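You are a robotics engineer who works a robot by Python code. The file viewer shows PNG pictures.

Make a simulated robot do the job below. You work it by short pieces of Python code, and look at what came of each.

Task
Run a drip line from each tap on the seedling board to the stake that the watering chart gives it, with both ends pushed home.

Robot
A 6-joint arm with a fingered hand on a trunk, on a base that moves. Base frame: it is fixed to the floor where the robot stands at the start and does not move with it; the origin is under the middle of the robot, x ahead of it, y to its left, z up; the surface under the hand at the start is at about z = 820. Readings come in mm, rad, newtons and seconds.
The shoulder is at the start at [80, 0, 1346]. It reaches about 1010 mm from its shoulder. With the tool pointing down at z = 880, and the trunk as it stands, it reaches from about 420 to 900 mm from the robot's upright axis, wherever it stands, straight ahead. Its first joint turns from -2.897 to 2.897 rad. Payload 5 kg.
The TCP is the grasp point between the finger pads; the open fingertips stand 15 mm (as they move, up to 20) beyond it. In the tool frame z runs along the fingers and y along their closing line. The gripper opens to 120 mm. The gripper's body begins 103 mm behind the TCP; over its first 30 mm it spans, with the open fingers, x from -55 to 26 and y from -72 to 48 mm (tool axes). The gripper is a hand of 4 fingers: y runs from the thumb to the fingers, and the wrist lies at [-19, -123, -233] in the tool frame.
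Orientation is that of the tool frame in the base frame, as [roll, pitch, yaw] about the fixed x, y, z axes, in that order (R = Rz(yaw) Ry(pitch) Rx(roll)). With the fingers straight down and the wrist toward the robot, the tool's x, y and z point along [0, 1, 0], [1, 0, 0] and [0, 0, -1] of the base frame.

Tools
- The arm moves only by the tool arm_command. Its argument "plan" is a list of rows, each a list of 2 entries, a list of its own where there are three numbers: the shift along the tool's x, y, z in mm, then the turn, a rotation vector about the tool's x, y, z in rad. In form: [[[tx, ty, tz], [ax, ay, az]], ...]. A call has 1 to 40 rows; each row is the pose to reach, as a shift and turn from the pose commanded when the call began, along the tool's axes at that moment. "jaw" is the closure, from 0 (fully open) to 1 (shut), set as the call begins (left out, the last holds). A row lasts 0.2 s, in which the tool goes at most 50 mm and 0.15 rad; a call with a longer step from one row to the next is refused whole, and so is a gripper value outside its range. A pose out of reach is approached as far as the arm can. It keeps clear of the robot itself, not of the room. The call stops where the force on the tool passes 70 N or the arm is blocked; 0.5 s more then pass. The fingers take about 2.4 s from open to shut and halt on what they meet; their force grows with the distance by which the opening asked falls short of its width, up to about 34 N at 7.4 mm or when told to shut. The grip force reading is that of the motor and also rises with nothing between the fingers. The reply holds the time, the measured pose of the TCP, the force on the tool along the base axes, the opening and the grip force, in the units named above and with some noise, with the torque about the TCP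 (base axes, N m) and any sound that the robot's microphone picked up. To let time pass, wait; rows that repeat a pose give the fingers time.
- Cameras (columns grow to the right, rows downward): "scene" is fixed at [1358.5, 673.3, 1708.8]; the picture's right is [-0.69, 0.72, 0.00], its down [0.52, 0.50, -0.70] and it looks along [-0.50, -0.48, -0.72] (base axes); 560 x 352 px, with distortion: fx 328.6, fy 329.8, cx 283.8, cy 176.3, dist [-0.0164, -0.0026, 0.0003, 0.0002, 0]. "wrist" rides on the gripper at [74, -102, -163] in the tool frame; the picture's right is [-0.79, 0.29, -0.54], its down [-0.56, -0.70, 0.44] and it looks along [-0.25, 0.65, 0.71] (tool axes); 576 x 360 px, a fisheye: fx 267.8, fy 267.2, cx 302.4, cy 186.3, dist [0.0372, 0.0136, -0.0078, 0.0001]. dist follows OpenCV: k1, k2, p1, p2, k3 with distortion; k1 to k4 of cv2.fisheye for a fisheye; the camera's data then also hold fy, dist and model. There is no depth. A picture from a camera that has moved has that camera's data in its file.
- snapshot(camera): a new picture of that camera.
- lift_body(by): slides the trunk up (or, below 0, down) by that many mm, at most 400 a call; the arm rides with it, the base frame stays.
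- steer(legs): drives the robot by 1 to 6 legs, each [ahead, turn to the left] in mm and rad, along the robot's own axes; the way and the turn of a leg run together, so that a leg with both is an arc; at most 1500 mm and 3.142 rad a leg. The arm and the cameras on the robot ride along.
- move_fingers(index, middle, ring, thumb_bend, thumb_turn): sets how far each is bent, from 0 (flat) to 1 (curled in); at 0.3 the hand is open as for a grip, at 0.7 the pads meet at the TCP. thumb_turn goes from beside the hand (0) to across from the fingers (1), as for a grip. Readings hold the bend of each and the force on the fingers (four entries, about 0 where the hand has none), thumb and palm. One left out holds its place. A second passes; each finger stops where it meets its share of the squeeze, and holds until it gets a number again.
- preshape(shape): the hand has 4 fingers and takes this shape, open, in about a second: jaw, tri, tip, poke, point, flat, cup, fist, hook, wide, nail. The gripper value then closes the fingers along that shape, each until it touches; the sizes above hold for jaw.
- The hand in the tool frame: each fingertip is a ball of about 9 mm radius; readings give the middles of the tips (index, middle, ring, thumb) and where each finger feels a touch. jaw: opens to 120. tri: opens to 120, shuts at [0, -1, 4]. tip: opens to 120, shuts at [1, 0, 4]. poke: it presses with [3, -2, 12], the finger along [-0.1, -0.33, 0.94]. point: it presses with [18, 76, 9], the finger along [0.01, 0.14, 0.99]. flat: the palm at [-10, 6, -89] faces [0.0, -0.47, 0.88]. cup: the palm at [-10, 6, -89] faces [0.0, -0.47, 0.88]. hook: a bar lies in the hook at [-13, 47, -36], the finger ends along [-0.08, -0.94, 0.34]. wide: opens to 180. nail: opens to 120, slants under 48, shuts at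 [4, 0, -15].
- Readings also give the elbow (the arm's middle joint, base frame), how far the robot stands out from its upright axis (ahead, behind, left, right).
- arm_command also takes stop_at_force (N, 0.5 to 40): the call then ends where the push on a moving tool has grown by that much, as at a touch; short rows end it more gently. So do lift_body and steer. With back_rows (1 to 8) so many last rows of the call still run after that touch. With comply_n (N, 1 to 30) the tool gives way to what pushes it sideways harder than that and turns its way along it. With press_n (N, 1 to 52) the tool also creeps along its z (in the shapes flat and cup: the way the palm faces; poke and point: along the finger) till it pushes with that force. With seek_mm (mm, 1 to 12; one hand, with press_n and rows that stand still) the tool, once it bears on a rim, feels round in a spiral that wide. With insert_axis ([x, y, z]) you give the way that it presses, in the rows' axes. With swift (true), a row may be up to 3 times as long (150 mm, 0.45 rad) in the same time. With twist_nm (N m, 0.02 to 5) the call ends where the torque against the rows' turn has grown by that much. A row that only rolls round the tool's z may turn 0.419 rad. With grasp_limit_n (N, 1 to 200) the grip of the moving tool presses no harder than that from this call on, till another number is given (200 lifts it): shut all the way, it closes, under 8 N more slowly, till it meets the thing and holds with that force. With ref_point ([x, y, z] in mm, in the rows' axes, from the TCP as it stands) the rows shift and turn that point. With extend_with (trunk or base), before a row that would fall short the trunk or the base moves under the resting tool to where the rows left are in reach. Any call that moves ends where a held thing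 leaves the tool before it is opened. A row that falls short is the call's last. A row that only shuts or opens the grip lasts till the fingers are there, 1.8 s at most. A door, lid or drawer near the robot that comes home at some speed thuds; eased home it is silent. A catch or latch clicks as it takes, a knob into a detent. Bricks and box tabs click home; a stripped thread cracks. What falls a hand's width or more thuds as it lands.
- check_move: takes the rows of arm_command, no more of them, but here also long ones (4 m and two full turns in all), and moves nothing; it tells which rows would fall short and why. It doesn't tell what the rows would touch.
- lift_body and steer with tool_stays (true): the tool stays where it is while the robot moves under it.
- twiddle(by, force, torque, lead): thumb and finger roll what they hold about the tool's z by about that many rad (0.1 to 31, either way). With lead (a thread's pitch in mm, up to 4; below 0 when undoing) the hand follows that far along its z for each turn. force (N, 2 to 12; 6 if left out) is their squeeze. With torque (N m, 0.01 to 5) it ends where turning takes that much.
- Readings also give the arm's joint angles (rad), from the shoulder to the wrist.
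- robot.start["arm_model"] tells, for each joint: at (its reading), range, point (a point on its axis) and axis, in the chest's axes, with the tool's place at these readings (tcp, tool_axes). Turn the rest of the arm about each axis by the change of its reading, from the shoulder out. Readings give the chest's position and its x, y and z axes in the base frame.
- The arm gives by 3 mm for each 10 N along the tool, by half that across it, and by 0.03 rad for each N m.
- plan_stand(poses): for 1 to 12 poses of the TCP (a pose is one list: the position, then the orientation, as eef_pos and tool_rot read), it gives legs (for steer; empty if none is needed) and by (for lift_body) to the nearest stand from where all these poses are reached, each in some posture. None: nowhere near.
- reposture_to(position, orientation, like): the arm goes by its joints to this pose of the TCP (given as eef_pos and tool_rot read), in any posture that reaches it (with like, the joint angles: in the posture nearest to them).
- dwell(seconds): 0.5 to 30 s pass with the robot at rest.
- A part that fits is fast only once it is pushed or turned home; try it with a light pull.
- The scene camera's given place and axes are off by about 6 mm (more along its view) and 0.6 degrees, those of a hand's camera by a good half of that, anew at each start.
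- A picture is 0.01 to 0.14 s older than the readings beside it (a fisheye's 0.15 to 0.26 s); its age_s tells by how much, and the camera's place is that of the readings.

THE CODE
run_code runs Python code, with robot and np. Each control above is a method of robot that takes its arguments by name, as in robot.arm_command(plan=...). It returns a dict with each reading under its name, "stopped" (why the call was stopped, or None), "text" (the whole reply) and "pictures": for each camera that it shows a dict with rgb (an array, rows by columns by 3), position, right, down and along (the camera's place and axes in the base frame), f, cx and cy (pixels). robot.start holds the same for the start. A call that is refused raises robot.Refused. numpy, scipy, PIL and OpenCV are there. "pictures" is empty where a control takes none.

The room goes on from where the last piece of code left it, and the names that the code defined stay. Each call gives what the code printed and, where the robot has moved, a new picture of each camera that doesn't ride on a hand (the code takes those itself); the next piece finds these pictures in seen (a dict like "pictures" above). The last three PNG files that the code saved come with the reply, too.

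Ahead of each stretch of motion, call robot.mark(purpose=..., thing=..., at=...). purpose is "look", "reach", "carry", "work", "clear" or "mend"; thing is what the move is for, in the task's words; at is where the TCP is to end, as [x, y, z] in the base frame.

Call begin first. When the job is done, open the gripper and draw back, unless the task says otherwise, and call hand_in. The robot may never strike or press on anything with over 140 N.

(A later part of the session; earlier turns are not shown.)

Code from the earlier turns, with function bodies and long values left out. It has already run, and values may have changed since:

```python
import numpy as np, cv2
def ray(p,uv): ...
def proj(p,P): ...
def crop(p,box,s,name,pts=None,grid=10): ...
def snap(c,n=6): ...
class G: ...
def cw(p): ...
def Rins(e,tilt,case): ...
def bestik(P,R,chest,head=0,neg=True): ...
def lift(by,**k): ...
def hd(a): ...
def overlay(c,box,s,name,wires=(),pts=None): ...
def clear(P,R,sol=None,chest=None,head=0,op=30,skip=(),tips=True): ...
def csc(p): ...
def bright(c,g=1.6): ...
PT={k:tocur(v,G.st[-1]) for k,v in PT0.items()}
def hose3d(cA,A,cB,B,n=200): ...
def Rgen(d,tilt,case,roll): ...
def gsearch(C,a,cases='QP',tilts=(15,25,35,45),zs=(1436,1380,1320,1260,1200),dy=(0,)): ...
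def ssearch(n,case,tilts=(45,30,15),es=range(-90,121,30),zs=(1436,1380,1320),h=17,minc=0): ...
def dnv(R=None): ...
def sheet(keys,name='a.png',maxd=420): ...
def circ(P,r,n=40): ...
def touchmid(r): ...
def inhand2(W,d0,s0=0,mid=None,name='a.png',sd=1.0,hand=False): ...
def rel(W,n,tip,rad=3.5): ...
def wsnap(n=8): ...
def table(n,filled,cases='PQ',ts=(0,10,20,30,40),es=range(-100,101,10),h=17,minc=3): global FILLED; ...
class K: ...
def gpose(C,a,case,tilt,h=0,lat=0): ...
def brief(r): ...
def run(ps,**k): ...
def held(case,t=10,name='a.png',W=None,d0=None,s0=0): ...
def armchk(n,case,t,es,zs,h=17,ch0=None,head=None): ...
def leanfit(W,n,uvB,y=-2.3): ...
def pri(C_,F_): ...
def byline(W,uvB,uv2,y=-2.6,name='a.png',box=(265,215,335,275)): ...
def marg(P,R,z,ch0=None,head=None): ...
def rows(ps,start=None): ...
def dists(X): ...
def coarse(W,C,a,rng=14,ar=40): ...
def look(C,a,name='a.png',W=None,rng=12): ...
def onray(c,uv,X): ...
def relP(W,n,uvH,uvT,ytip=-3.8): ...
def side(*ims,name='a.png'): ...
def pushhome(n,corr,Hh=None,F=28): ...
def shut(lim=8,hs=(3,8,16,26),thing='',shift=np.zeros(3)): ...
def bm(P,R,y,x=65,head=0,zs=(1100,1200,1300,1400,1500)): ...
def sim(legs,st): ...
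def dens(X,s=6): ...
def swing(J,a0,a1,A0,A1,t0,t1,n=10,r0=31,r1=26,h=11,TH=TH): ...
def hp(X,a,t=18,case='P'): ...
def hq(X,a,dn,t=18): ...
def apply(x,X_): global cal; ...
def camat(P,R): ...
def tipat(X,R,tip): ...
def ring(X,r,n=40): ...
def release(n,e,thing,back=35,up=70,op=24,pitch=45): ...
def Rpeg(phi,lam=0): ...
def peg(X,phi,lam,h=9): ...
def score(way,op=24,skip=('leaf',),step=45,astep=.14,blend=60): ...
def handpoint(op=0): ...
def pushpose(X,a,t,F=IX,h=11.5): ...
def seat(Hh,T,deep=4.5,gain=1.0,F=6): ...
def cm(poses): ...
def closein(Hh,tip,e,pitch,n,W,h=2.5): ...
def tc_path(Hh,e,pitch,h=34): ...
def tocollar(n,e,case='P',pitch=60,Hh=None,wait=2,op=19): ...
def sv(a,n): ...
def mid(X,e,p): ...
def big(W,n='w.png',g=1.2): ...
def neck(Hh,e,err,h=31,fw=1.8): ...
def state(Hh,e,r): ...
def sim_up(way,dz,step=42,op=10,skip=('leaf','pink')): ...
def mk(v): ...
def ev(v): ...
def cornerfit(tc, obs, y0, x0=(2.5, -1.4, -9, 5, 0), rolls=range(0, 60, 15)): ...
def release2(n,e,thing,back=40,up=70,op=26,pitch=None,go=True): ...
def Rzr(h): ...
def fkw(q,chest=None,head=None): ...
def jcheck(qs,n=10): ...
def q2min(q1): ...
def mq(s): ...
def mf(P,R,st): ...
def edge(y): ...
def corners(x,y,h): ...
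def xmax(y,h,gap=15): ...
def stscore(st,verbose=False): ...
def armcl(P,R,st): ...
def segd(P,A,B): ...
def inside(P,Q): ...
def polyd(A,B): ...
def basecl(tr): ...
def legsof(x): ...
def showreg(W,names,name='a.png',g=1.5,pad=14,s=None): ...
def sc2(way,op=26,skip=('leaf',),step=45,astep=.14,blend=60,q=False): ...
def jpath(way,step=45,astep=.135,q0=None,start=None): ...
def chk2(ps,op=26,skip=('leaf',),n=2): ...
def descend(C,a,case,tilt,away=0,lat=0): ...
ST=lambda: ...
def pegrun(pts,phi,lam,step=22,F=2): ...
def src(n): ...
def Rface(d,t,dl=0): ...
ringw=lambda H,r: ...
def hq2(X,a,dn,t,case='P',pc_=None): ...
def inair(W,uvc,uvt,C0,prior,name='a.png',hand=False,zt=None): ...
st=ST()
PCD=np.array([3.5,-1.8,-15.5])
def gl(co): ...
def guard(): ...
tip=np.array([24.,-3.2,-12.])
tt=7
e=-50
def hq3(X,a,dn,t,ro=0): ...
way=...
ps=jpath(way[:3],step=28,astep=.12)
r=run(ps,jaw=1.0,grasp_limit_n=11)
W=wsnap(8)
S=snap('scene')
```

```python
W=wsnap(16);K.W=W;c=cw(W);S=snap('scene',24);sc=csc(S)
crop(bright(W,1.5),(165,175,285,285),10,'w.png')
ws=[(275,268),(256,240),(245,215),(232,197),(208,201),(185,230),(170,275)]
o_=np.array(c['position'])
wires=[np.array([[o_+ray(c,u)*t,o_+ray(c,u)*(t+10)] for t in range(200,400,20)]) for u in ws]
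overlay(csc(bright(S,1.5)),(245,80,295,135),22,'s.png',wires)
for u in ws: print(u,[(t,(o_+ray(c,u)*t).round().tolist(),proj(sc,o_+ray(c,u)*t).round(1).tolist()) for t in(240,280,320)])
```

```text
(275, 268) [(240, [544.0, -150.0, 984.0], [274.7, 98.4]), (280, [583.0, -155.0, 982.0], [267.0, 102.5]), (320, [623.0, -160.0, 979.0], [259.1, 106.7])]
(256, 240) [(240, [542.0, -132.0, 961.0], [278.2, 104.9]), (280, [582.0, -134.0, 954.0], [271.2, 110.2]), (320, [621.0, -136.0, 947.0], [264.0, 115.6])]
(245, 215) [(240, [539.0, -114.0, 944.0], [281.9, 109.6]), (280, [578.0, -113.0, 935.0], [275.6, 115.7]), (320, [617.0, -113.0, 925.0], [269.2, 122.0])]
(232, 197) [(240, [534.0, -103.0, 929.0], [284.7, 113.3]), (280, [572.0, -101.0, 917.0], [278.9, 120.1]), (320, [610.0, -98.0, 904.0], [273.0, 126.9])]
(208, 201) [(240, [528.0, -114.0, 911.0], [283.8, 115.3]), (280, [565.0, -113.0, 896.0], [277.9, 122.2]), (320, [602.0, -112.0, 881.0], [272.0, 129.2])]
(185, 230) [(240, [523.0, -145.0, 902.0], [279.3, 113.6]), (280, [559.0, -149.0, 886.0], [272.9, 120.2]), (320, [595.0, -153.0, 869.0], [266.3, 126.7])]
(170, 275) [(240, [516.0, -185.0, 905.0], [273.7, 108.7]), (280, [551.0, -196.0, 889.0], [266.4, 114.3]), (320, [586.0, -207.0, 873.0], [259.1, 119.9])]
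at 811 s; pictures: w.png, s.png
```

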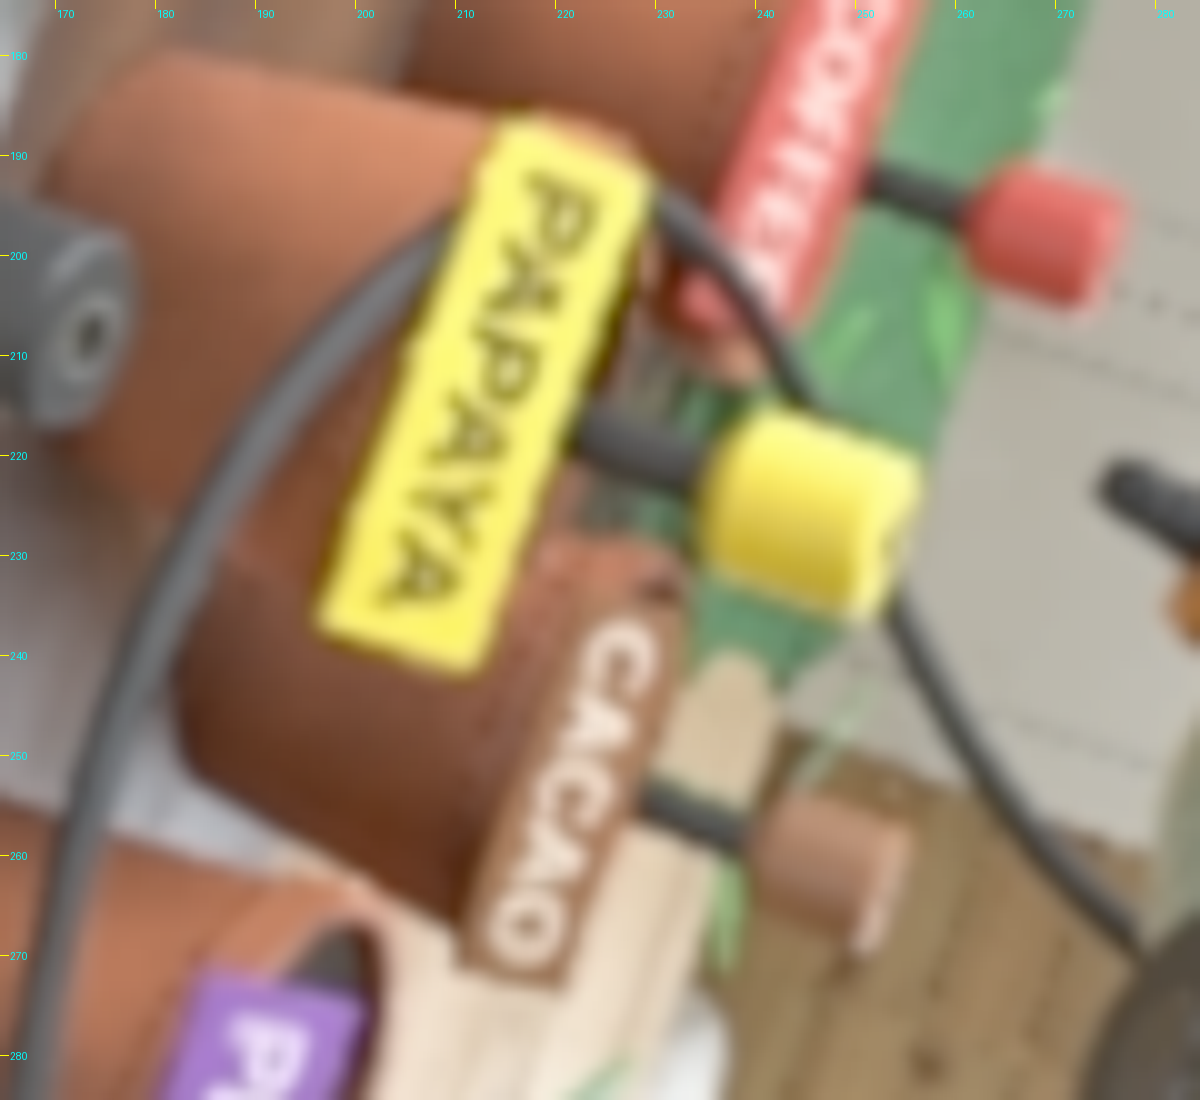

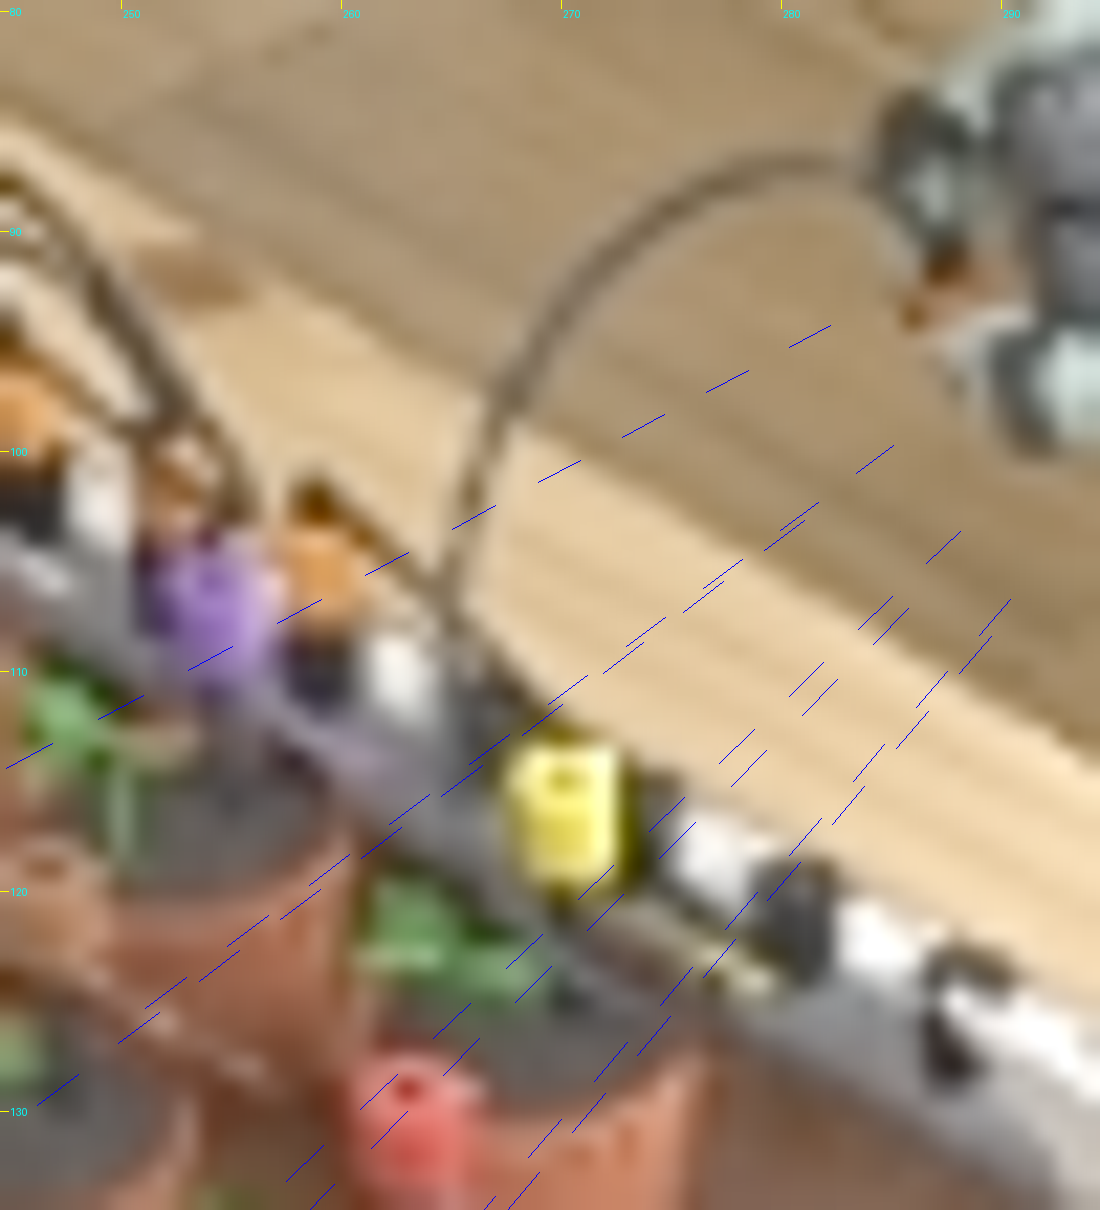

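```python
way=[hq3((440,-55,945),176,44,tt,7),hq3((385,-40,895),190,30,tt,12),hq3((345,-52,890),188,32,tt,12)]
print([round(float(mf(*w_,ST())),2) for w_ in way])
ps=jpath(way,step=28,astep=.12);assert chk2(ps,10);print(np.array([p[0]+p[1]@PCD for p in ps]).round().tolist())
robot.mark(purpose='mend',thing="drip line hooked on the yellow label",at=way[-1][0].round().tolist())
r=run(ps,stop_at_force=4);print(r.get('touch'))
W=wsnap(8);big(W,'w.png',1.2);S=snap('scene',12);crop(S,(240,75,340,150),13,'s.png')
```

```text
[0.41, 0.22, 0.21]
rows 12 marg 0.21 maxdq 0.11 [(82.8, 'table', 'hand', 8), (89.4, 'board', 'hand', 7)] ok
[[494.0, -108.0, 997.0], [490.0, -94.0, 989.0], [483.0, -82.0, 981.0], [473.0, -72.0, 972.0], [459.0, -63.0, 961.0], [442.0, -56.0, 947.0], [425.0, -50.0, 931.0], [408.0, -45.0, 915.0], [390.0, -41.0, 899.0], [369.0, -44.0, 891.0], [352.0, -50.0, 890.0], [345.0, -52.0, 890.0]]
t 821.0 P [353.6, -53.0, 878.4] F [0.5, 0.2, -0.7] w 7.7 ff 9.3 9.2 ['touch: [[4.6, 4.7, -14.3], -, -, [4.3, -9.2, -17.9]]'] 
[[4.6, 4.7, -14.3], None, None, [4.3, -9.2, -17.9]]
at 821 s; pictures: scene, w.png, s.png
```

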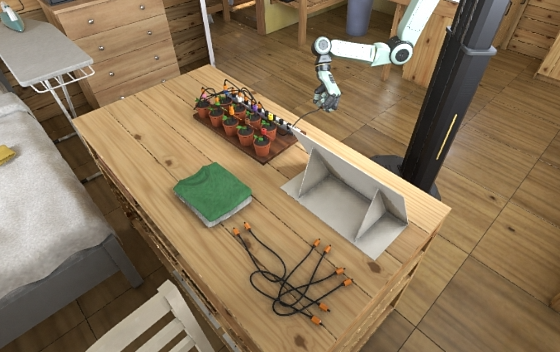

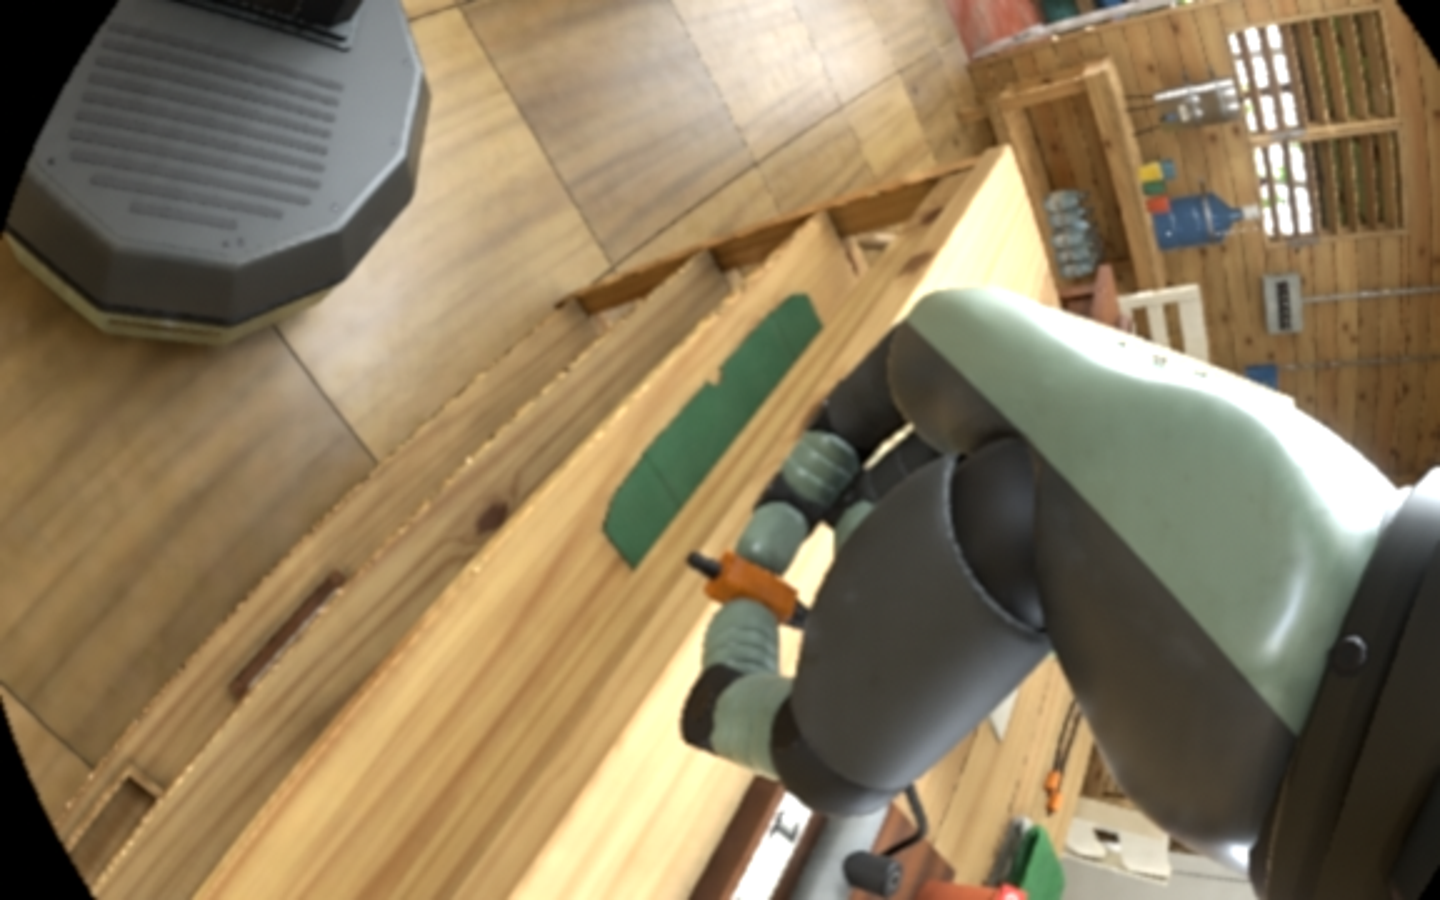

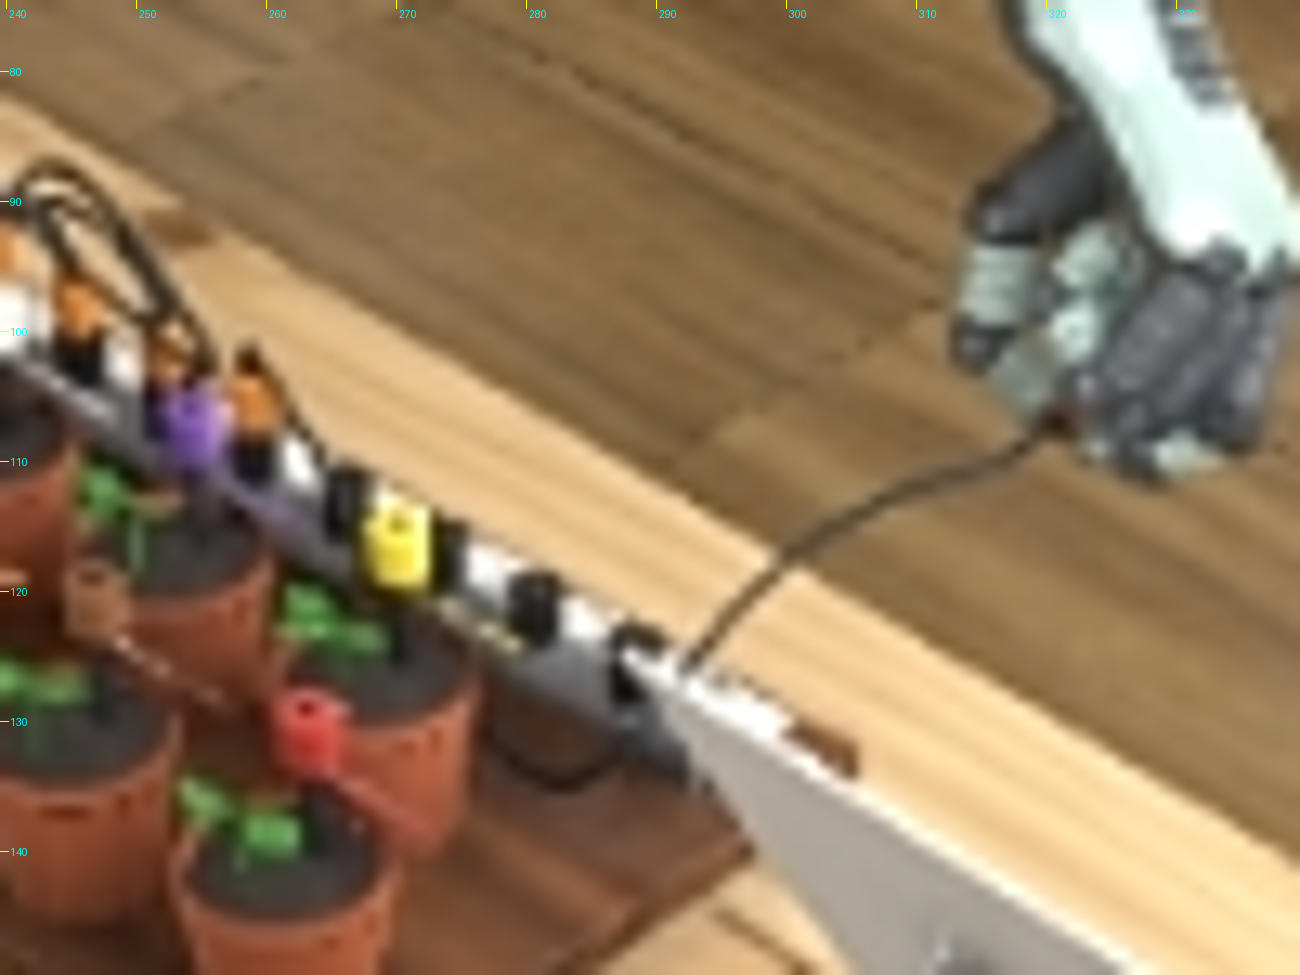

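```python
way=[hq3((340,-65,945),182,34,tt,10),hq3((345,-100,1000),172,40,tt,6)]
print([round(float(mf(*w_,ST())),2) for w_ in way])
ps=jpath(way,step=22,astep=.12);assert chk2(ps,10)
r=run(ps,stop_at_force=3);print(r.get('touch'))
W=wsnap(8);big(W,'w.png',1.2);S=snap('scene',12);crop(S,(240,55,340,150),12,'s.png')
```

```text
[0.12, 0.12]
rows 8 marg 0.12 maxdq 0.05 [(99.0, 'table', 'hand', 0), (132.4, 'board', 'hand', 0)] ok
t 826.5 P [355.0, -103.2, 988.6] F [0.7, 0.0, 0.4] w 7.9 ff 9.5 9.2 ['touch: [[5.8, 5.0, -14.2], -, -, [4.0, -8.8, -16.4]]'] 
[[5.8, 5.0, -14.2], None, None, [4.0, -8.8, -16.4]]
at 827 s; pictures: scene, w.png, s.png
```

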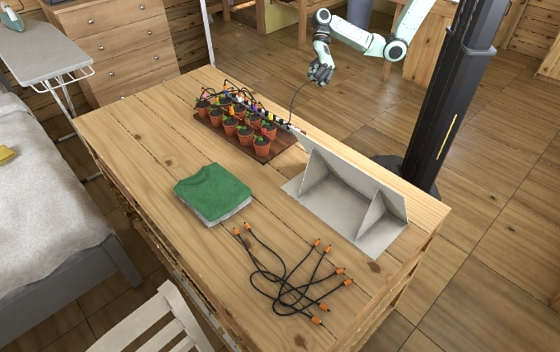

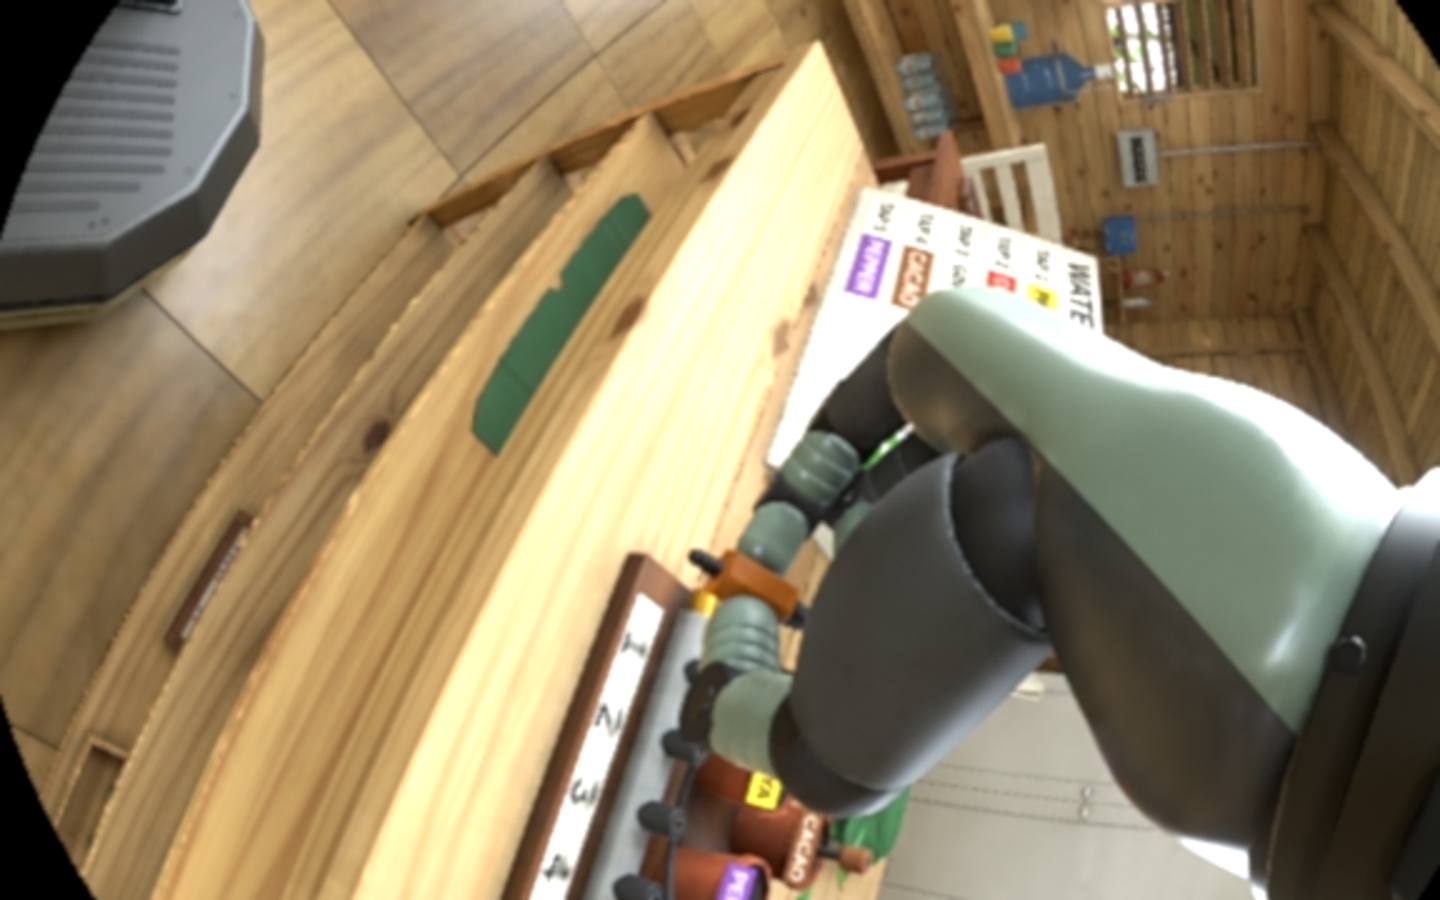

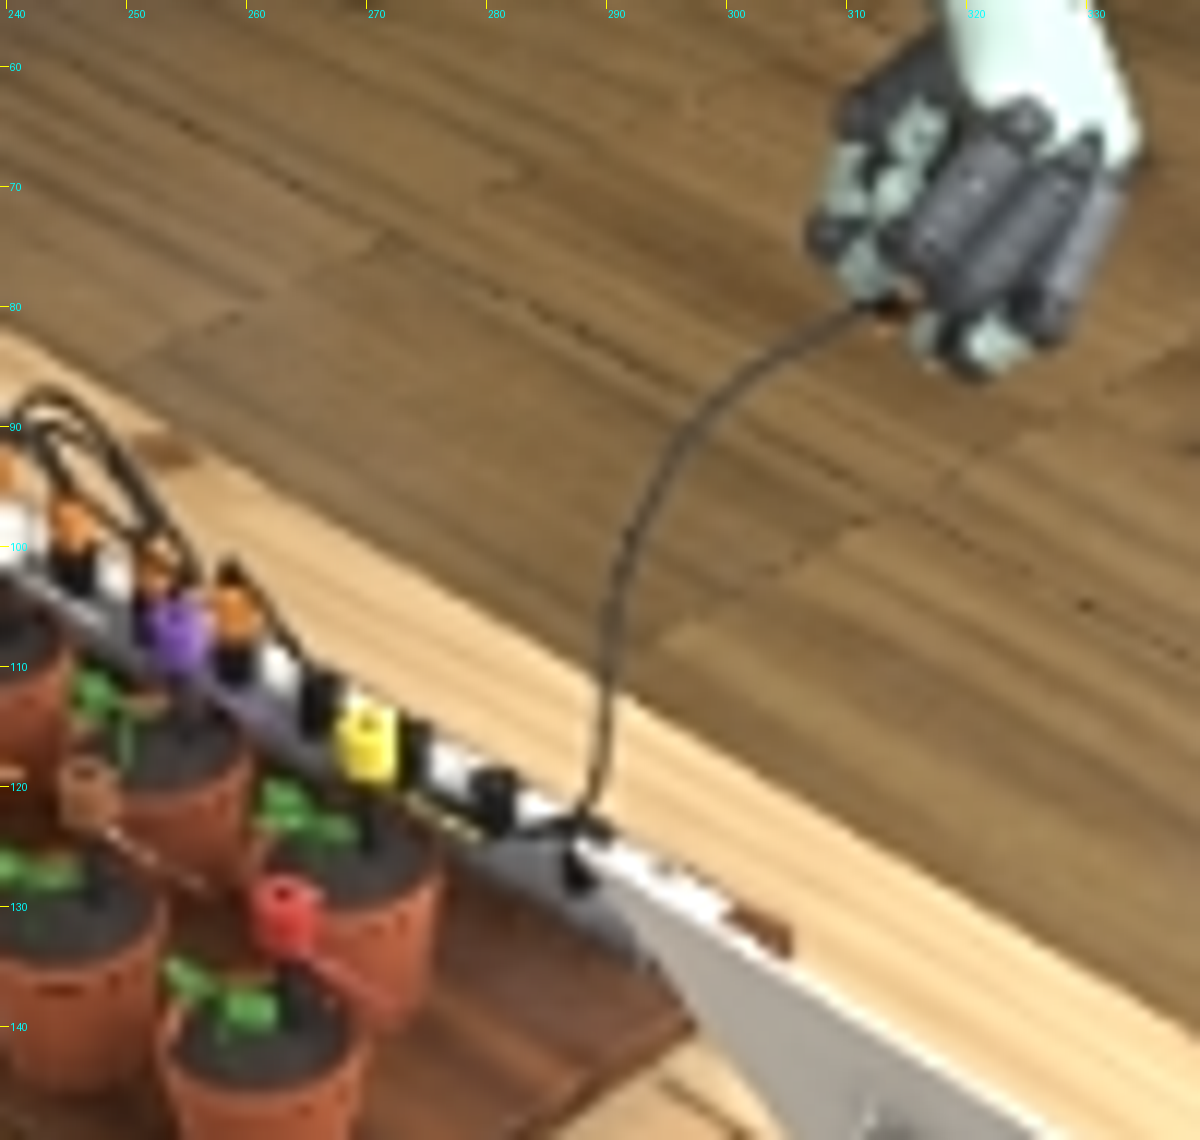

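```python
way=[hq3((325,-150,1055),162,58,tt,2),hq3((370,-240,1095),146,80,tt,0),hq3((460,-265,1100),133,86,tt,0)]
print([round(float(mf(*w_,ST())),2) for w_ in way])
ps=jpath(way,step=26,astep=.12);assert chk2(ps,10)
robot.mark(purpose='carry',thing="plug of the drip line to the purple stake",at=(PT['purple']+[8,-9,40]).round().tolist())
r=run(ps);print(r.get('touch'))
W=wsnap(8);big(W,'w.png',1.2);S=snap('scene',12);crop(S,(215,25,335,145),10,'s.png')
print([round(float(mf(G.cP,G.cR,(st[0],st[1],st[2],z))),2) for z in(1480,1430,1380,1330,1290)])
```

```text
[0.24, 0.42, 0.46]
rows 14 marg 0.12 maxdq 0.12 [(99.0, 'table', 'hand', 0), (156.4, 'h_C', 'hand', 13)] ok
t 830.2 P [470.5, -276.4, 1100.5] F [-0.4, -0.2, -0.3] w 7.6 ff 9.2 9.2 ['touch: [[5.5, 5.2, -13.3], -, -, [4.1, -9.2, -16.6]]'] 
[[5.5, 5.2, -13.3], None, None, [4.1, -9.2, -16.6]]
[0.46, 0.5, 0.55, 0.59, 0.55]
at 830 s; pictures: scene, w.png, s.png
```

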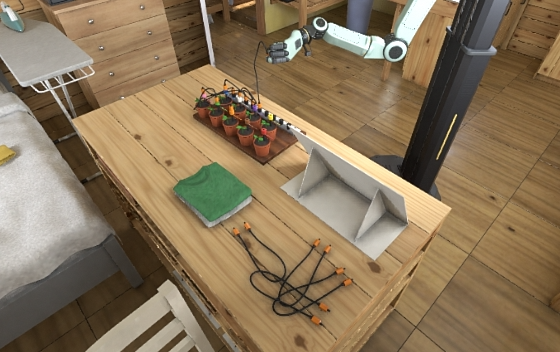

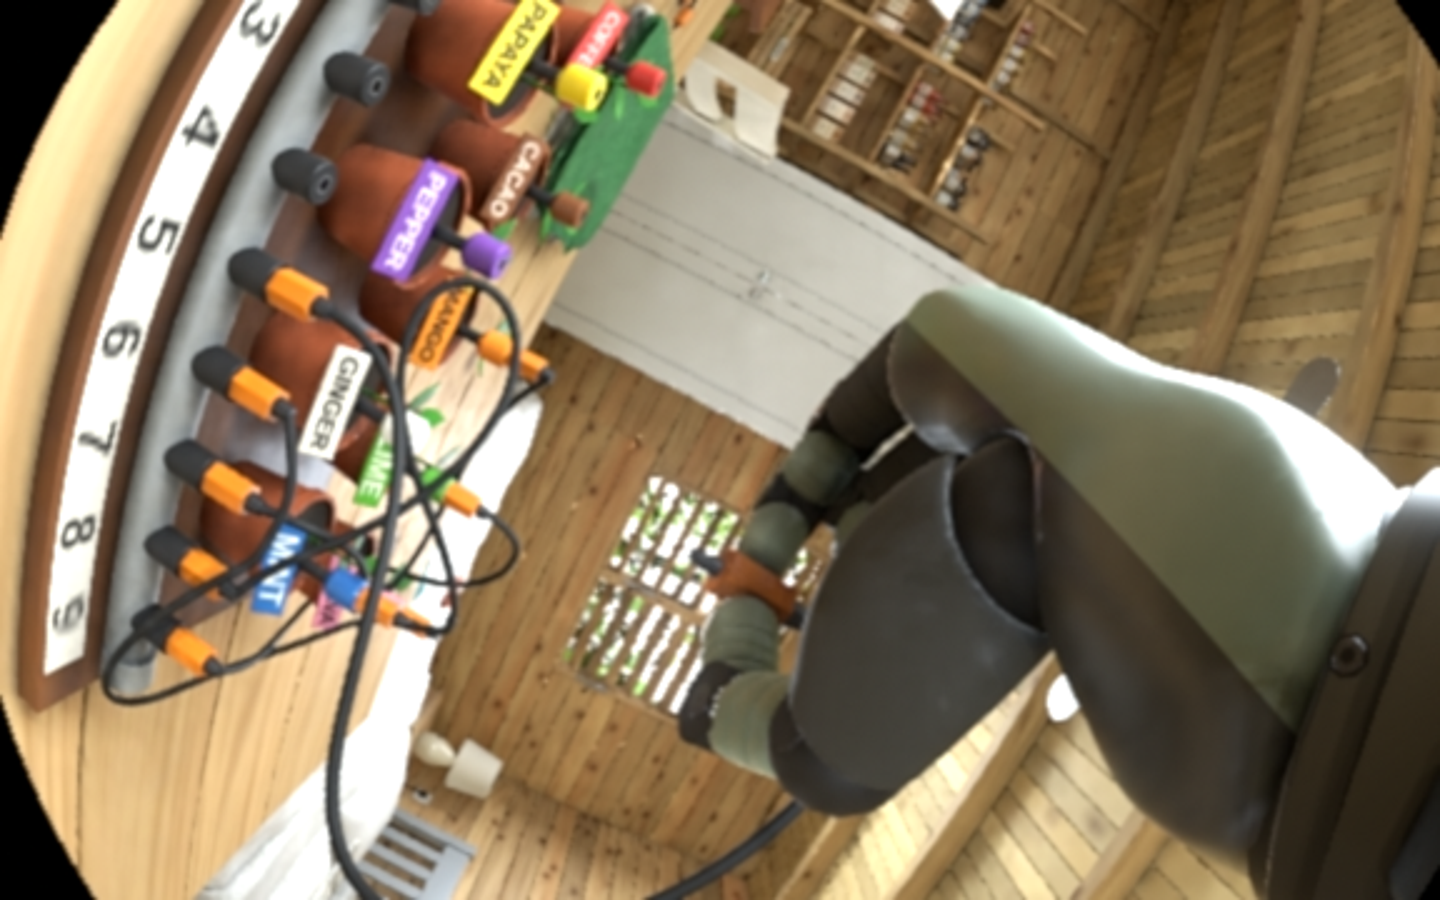

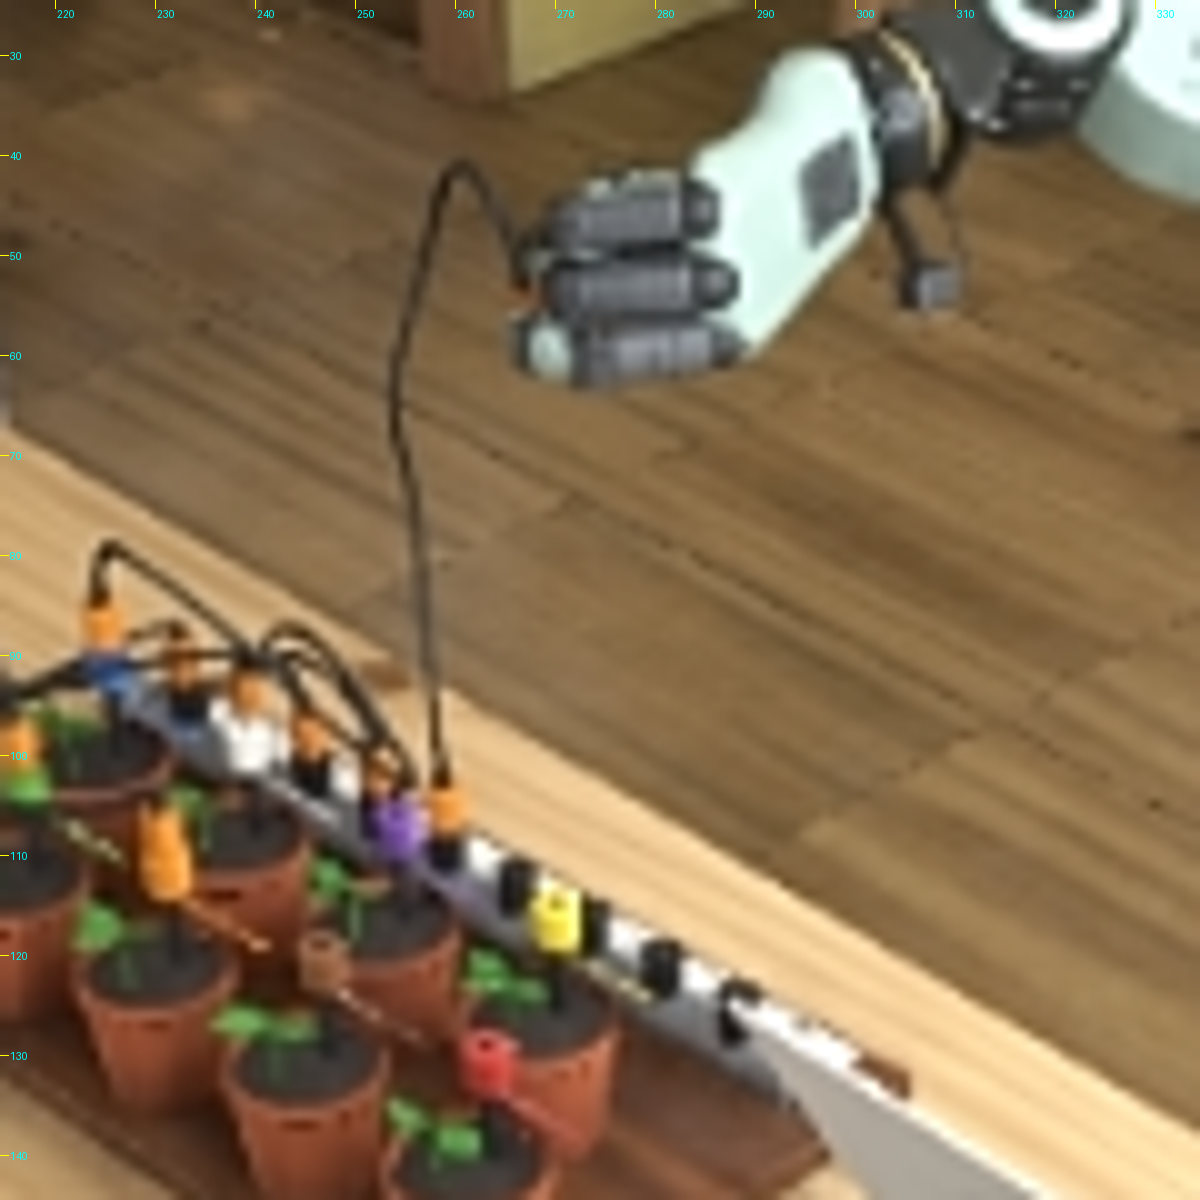

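```python
e=-48;tip=np.array([24.5,-3.2,-13.])
g=tipat(PT['purple']+[0,0,128],Rins(e,5,'P'),tip)
print([round(float(mf(g[0]-[0,0,h],g[1],(st[0],st[1],st[2],G.chest[2]-110))),2) for h in(110,138)],clear(g[0]-[0,0,138],g[1],None,None,0,10,('purple','leaf'))[:4])
ps=jpath([g],step=30);assert chk2(ps,10)
r=run(ps);lift(-110)
W=wsnap(10);K.W=W;big(W,'a.png',1.2);crop(bright(W,1.4),(235,190,335,270),10,'w.png');print(G.r.get('touch'),proj(cw(W),PT['purple']))
```

```text
[0.45, 0.29] [(6.7, 'yellow', 'hand'), (20.5, 'h_C', 'hand'), (35.9, 'labels', 'hand'), (47.5, 'brown', 'hand')]
rows 7 marg 0.44 maxdq 0.07 [(99.0, 'table', 'hand', 0), (120.0, 'h_C', 'hand', 5)] ok
t 832.0 P [606.5, -231.0, 1094.7] F [0.7, 0.0, 0.2] w 7.6 ff 9.2 9.2 ['touch: [[4.9, 5.1, -14.3], -, -, [4.4, -8.9, -16.8]]'] 
t 833.9 P [606.1, -231.0, 984.8] F [0.1, 0.3, 0.1] w 8.3 ff 9.3 9.3 ['touch: [[4.8, 5.4, -15.3], -, -, [3.8, -8.4, -16.9]]'] 
[-107.6, 215.1, 1373.5]
[[4.8, 5.4, -15.3], None, None, [3.8, -8.4, -16.9]] [252.96 206.79]
at 834 s; pictures: scene, a.png, w.png
```

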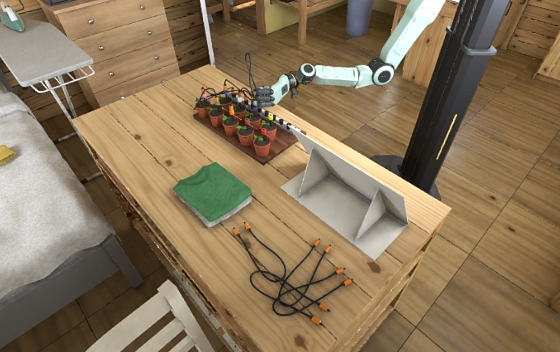

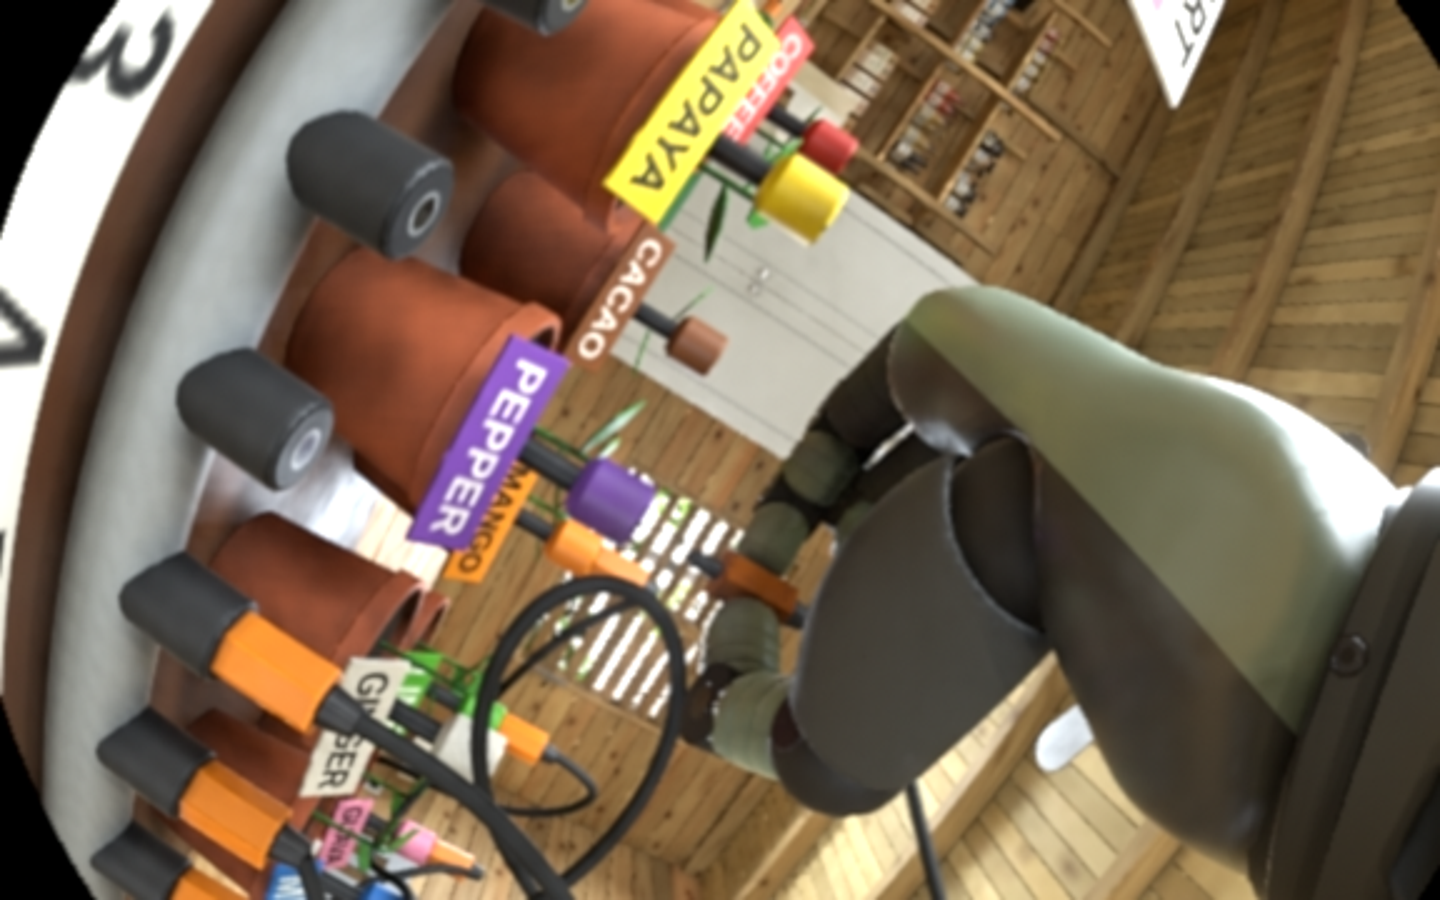

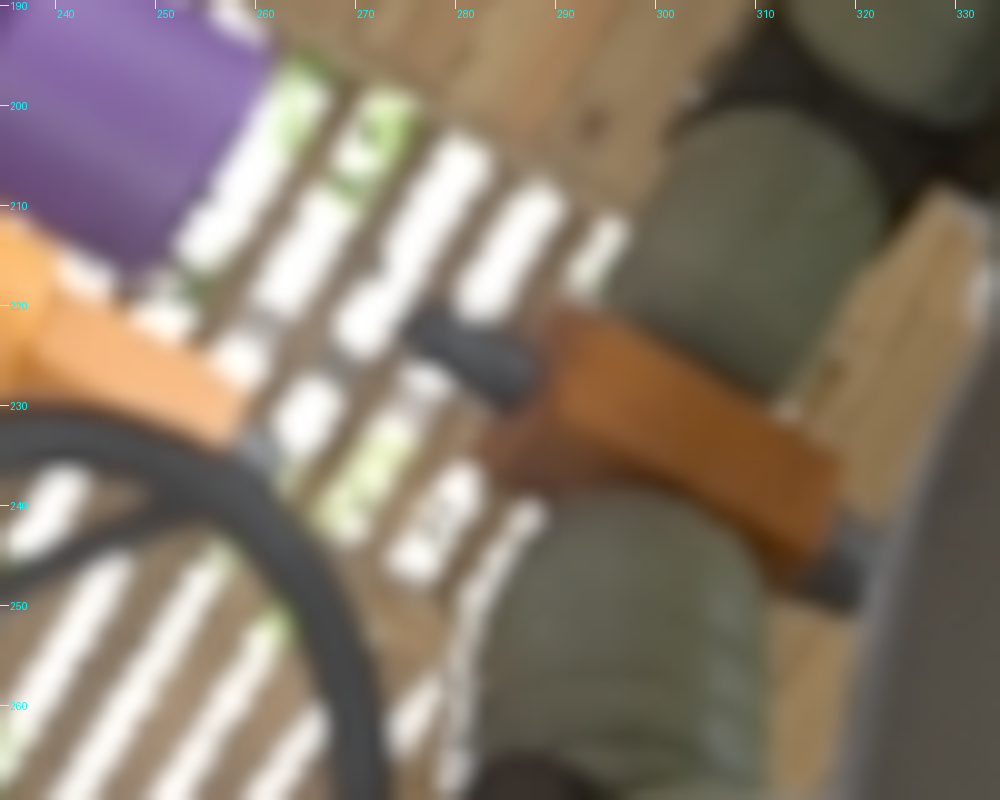

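```python
byline(W,(315.3,242),(275.5,222.3),y=-2.5,name='a.png')
Hh,T,tip=relP(W,'purple',(254.6,206.0),(275.5,222.3),-3.2)
for e_ in(-48,-40,-33):
  for p_ in(0,5):
    g=tipat(Hh-[0,0,13],Rins(e_,p_,'P'),tip);s=bestik(*g,G.chest,G.head);print(e_,p_,round(mq(s),2),clear(*g,s,G.chest,G.head,10,('purple','leaf'))[:3])
```

```text
C [  4.8  -2.5 -15.9] tilt 10.4 tip [ 25.   -2.5 -12.2] len 31.2
tip tool [ 25.   -3.2 -13.3] hole-PT [0.2 1.  0.7] tip-hole [-1.7 -2.2 17.7] view [ 0.96 -0.26  0.07]
-48 0 -0.03 [(1.7, 'yellow', 'hand'), (22.2, 'h_C', 'hand'), (28.2, 'labels', 'hand')]
-48 5 0.27 [(4.9, 'yellow', 'hand'), (20.4, 'h_C', 'hand'), (34.0, 'labels', 'hand')]
-40 0 -0.1 [(7.3, 'yellow', 'hand'), (20.9, 'h_C', 'hand'), (29.1, 'labels', 'hand')]
-40 5 0.13 [(9.5, 'yellow', 'hand'), (19.1, 'h_C', 'hand'), (34.0, 'labels', 'hand')]
-33 0 -0.14 [(10.9, 'yellow', 'hand'), (19.4, 'h_C', 'hand'), (30.2, 'labels', 'hand')]
-33 5 0.05 [(12.6, 'yellow', 'hand'), (17.6, 'h_C', 'hand'), (34.2, 'labels', 'hand')]
at 834 s; pictures: a.png
```

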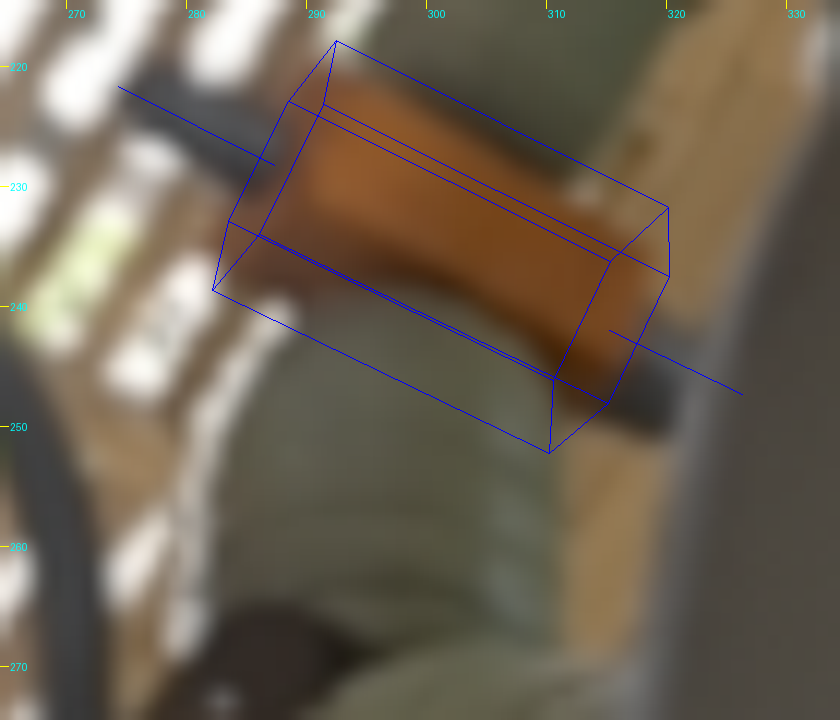

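```python
Hh,T,tip=relP(W,'purple',(254.6,206.0),(275.5,222.3),-3.5);e=-43
W=closein(Hh,tip,e,5,'purple',W,h=2.5);print(G.r['touch'],G.r['grip_width'])
```

```text
tip tool [ 25.1  -3.5 -13.8] hole-PT [0.2 1.  0.7] tip-hole [-2.3 -2.  17.6] view [ 0.96 -0.26  0.07]
rows 3 margin 0.25 maxdq 0.16 elbow zmin 1005 qend [-0.15  0.35  0.    1.35  1.25 -0.59 -2.75]
  clear [(17.7, 'yellow', 'hand', 1), (24.5, 'h_C', 'hand', 1), (48.7, 'labels', 'hand', 1)]
t 834.8 P [608.7, -228.4, 970.8] F [0.3, -0.1, 0.0] w 8.4 ff 10.6 10.6 ['touch: [[4.6, 4.4, -15.6], -, -, [3.2, -9.3, -16.4]]'] 
pred hole [273.2 219.2]
[[4.6, 4.4, -15.6], None, None, [3.2, -9.3, -16.4]] 8.4
at 835 s; pictures: scene, w.png
```

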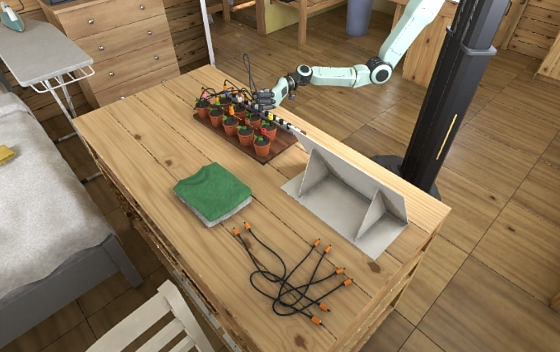

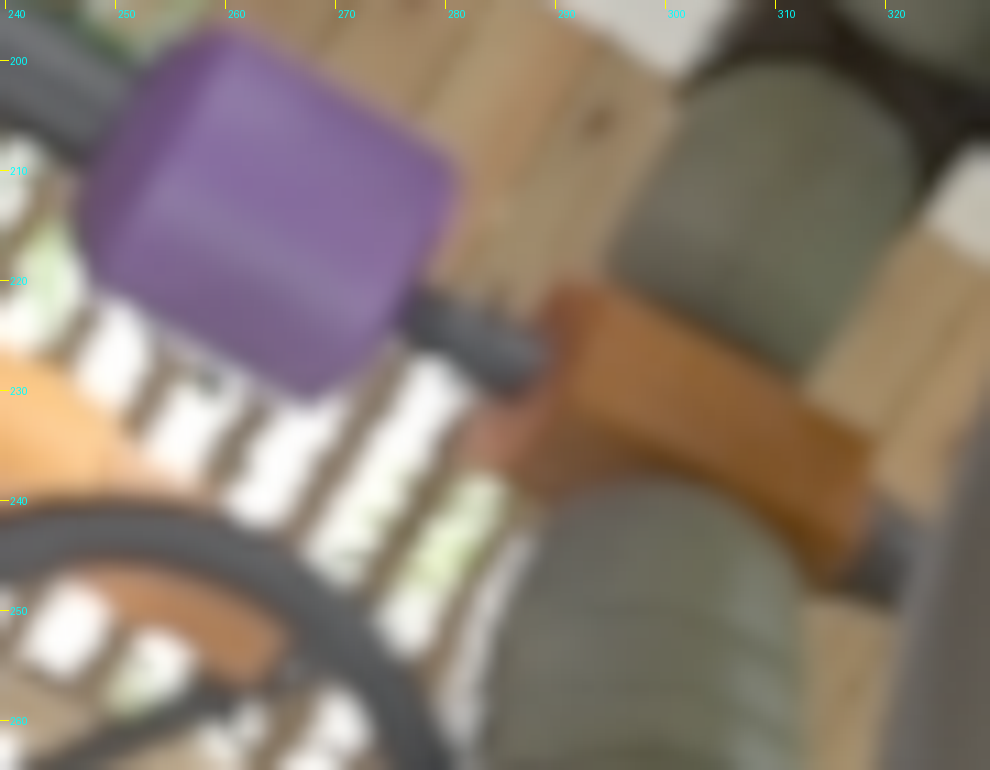

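```python
def lower(Hh,T,W,F=2.5,zs=(1.2,2.4,3.6,4.8,6,7.2),uv=None,fw=0):
    v=Hh-np.array(cw(W)['position']);v[2]=0;v/=np.linalg.norm(v);lat=np.cross([0,0,1.],v);s_=(Hh-T)@lat;print('lat %.1f fwd %.1f'%(s_,(Hh-T)@v))
    P=G.cP+lat*s_+v*fw;R=G.cR.copy();K.z0=W['P'][2]-(T-Hh)[2];K.v=v;K.lat=lat
    r=run([(P-[0,0,z],R) for z in zs],stop_at_force=F);return peek(r)
def peek(r):
    W=wsnap(10);K.W=W;crop(bright(W,1.6),(240,195,330,265),11,'w.png');print('depth %.1f'%(K.z0-(W['P'][2]+r['eef_pos'][2])/2),r.get('touch'));return W
def press(F,n=5,lim=None,d=(0,0,0)):
    P=G.cP.copy();R=G.cR.copy();k=dict(jaw=1.0,grasp_limit_n=lim) if lim else {}
    r=run([(P+np.array(d)*min(1,(i+1)/max(1,n-3)),R) for i in range(n)],press_n=F,insert_axis=dnv(),**k);return peek(r)
Hh,T,tip=relP(W,'purple',(274.8,221.0),(276,222.4),-3.5)
W=lower(Hh,T,W)
```

```text
tip tool [ 24.8  -3.5 -14. ] hole-PT [-0.3  0.6  2.2] tip-hole [-0.8 -0.3  1.1] view [ 0.97 -0.18  0.16]
lat 0.4 fwd 0.7
t 836.6 P [609.0, -228.1, 966.1] F [-0.4, -0.2, 1.1] w 8.3 ff 10.6 10.4 ['touch: [[3.6, 4.7, -15.4], -, -, [2.6, -8.1, -17.3]]'] stopped in row 5: the force on the tool changed by as much as was aske
depth 3.2 [[3.6, 4.7, -15.4], None, None, [2.6, -8.1, -17.3]]
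at 837 s; pictures: scene, w.png
```

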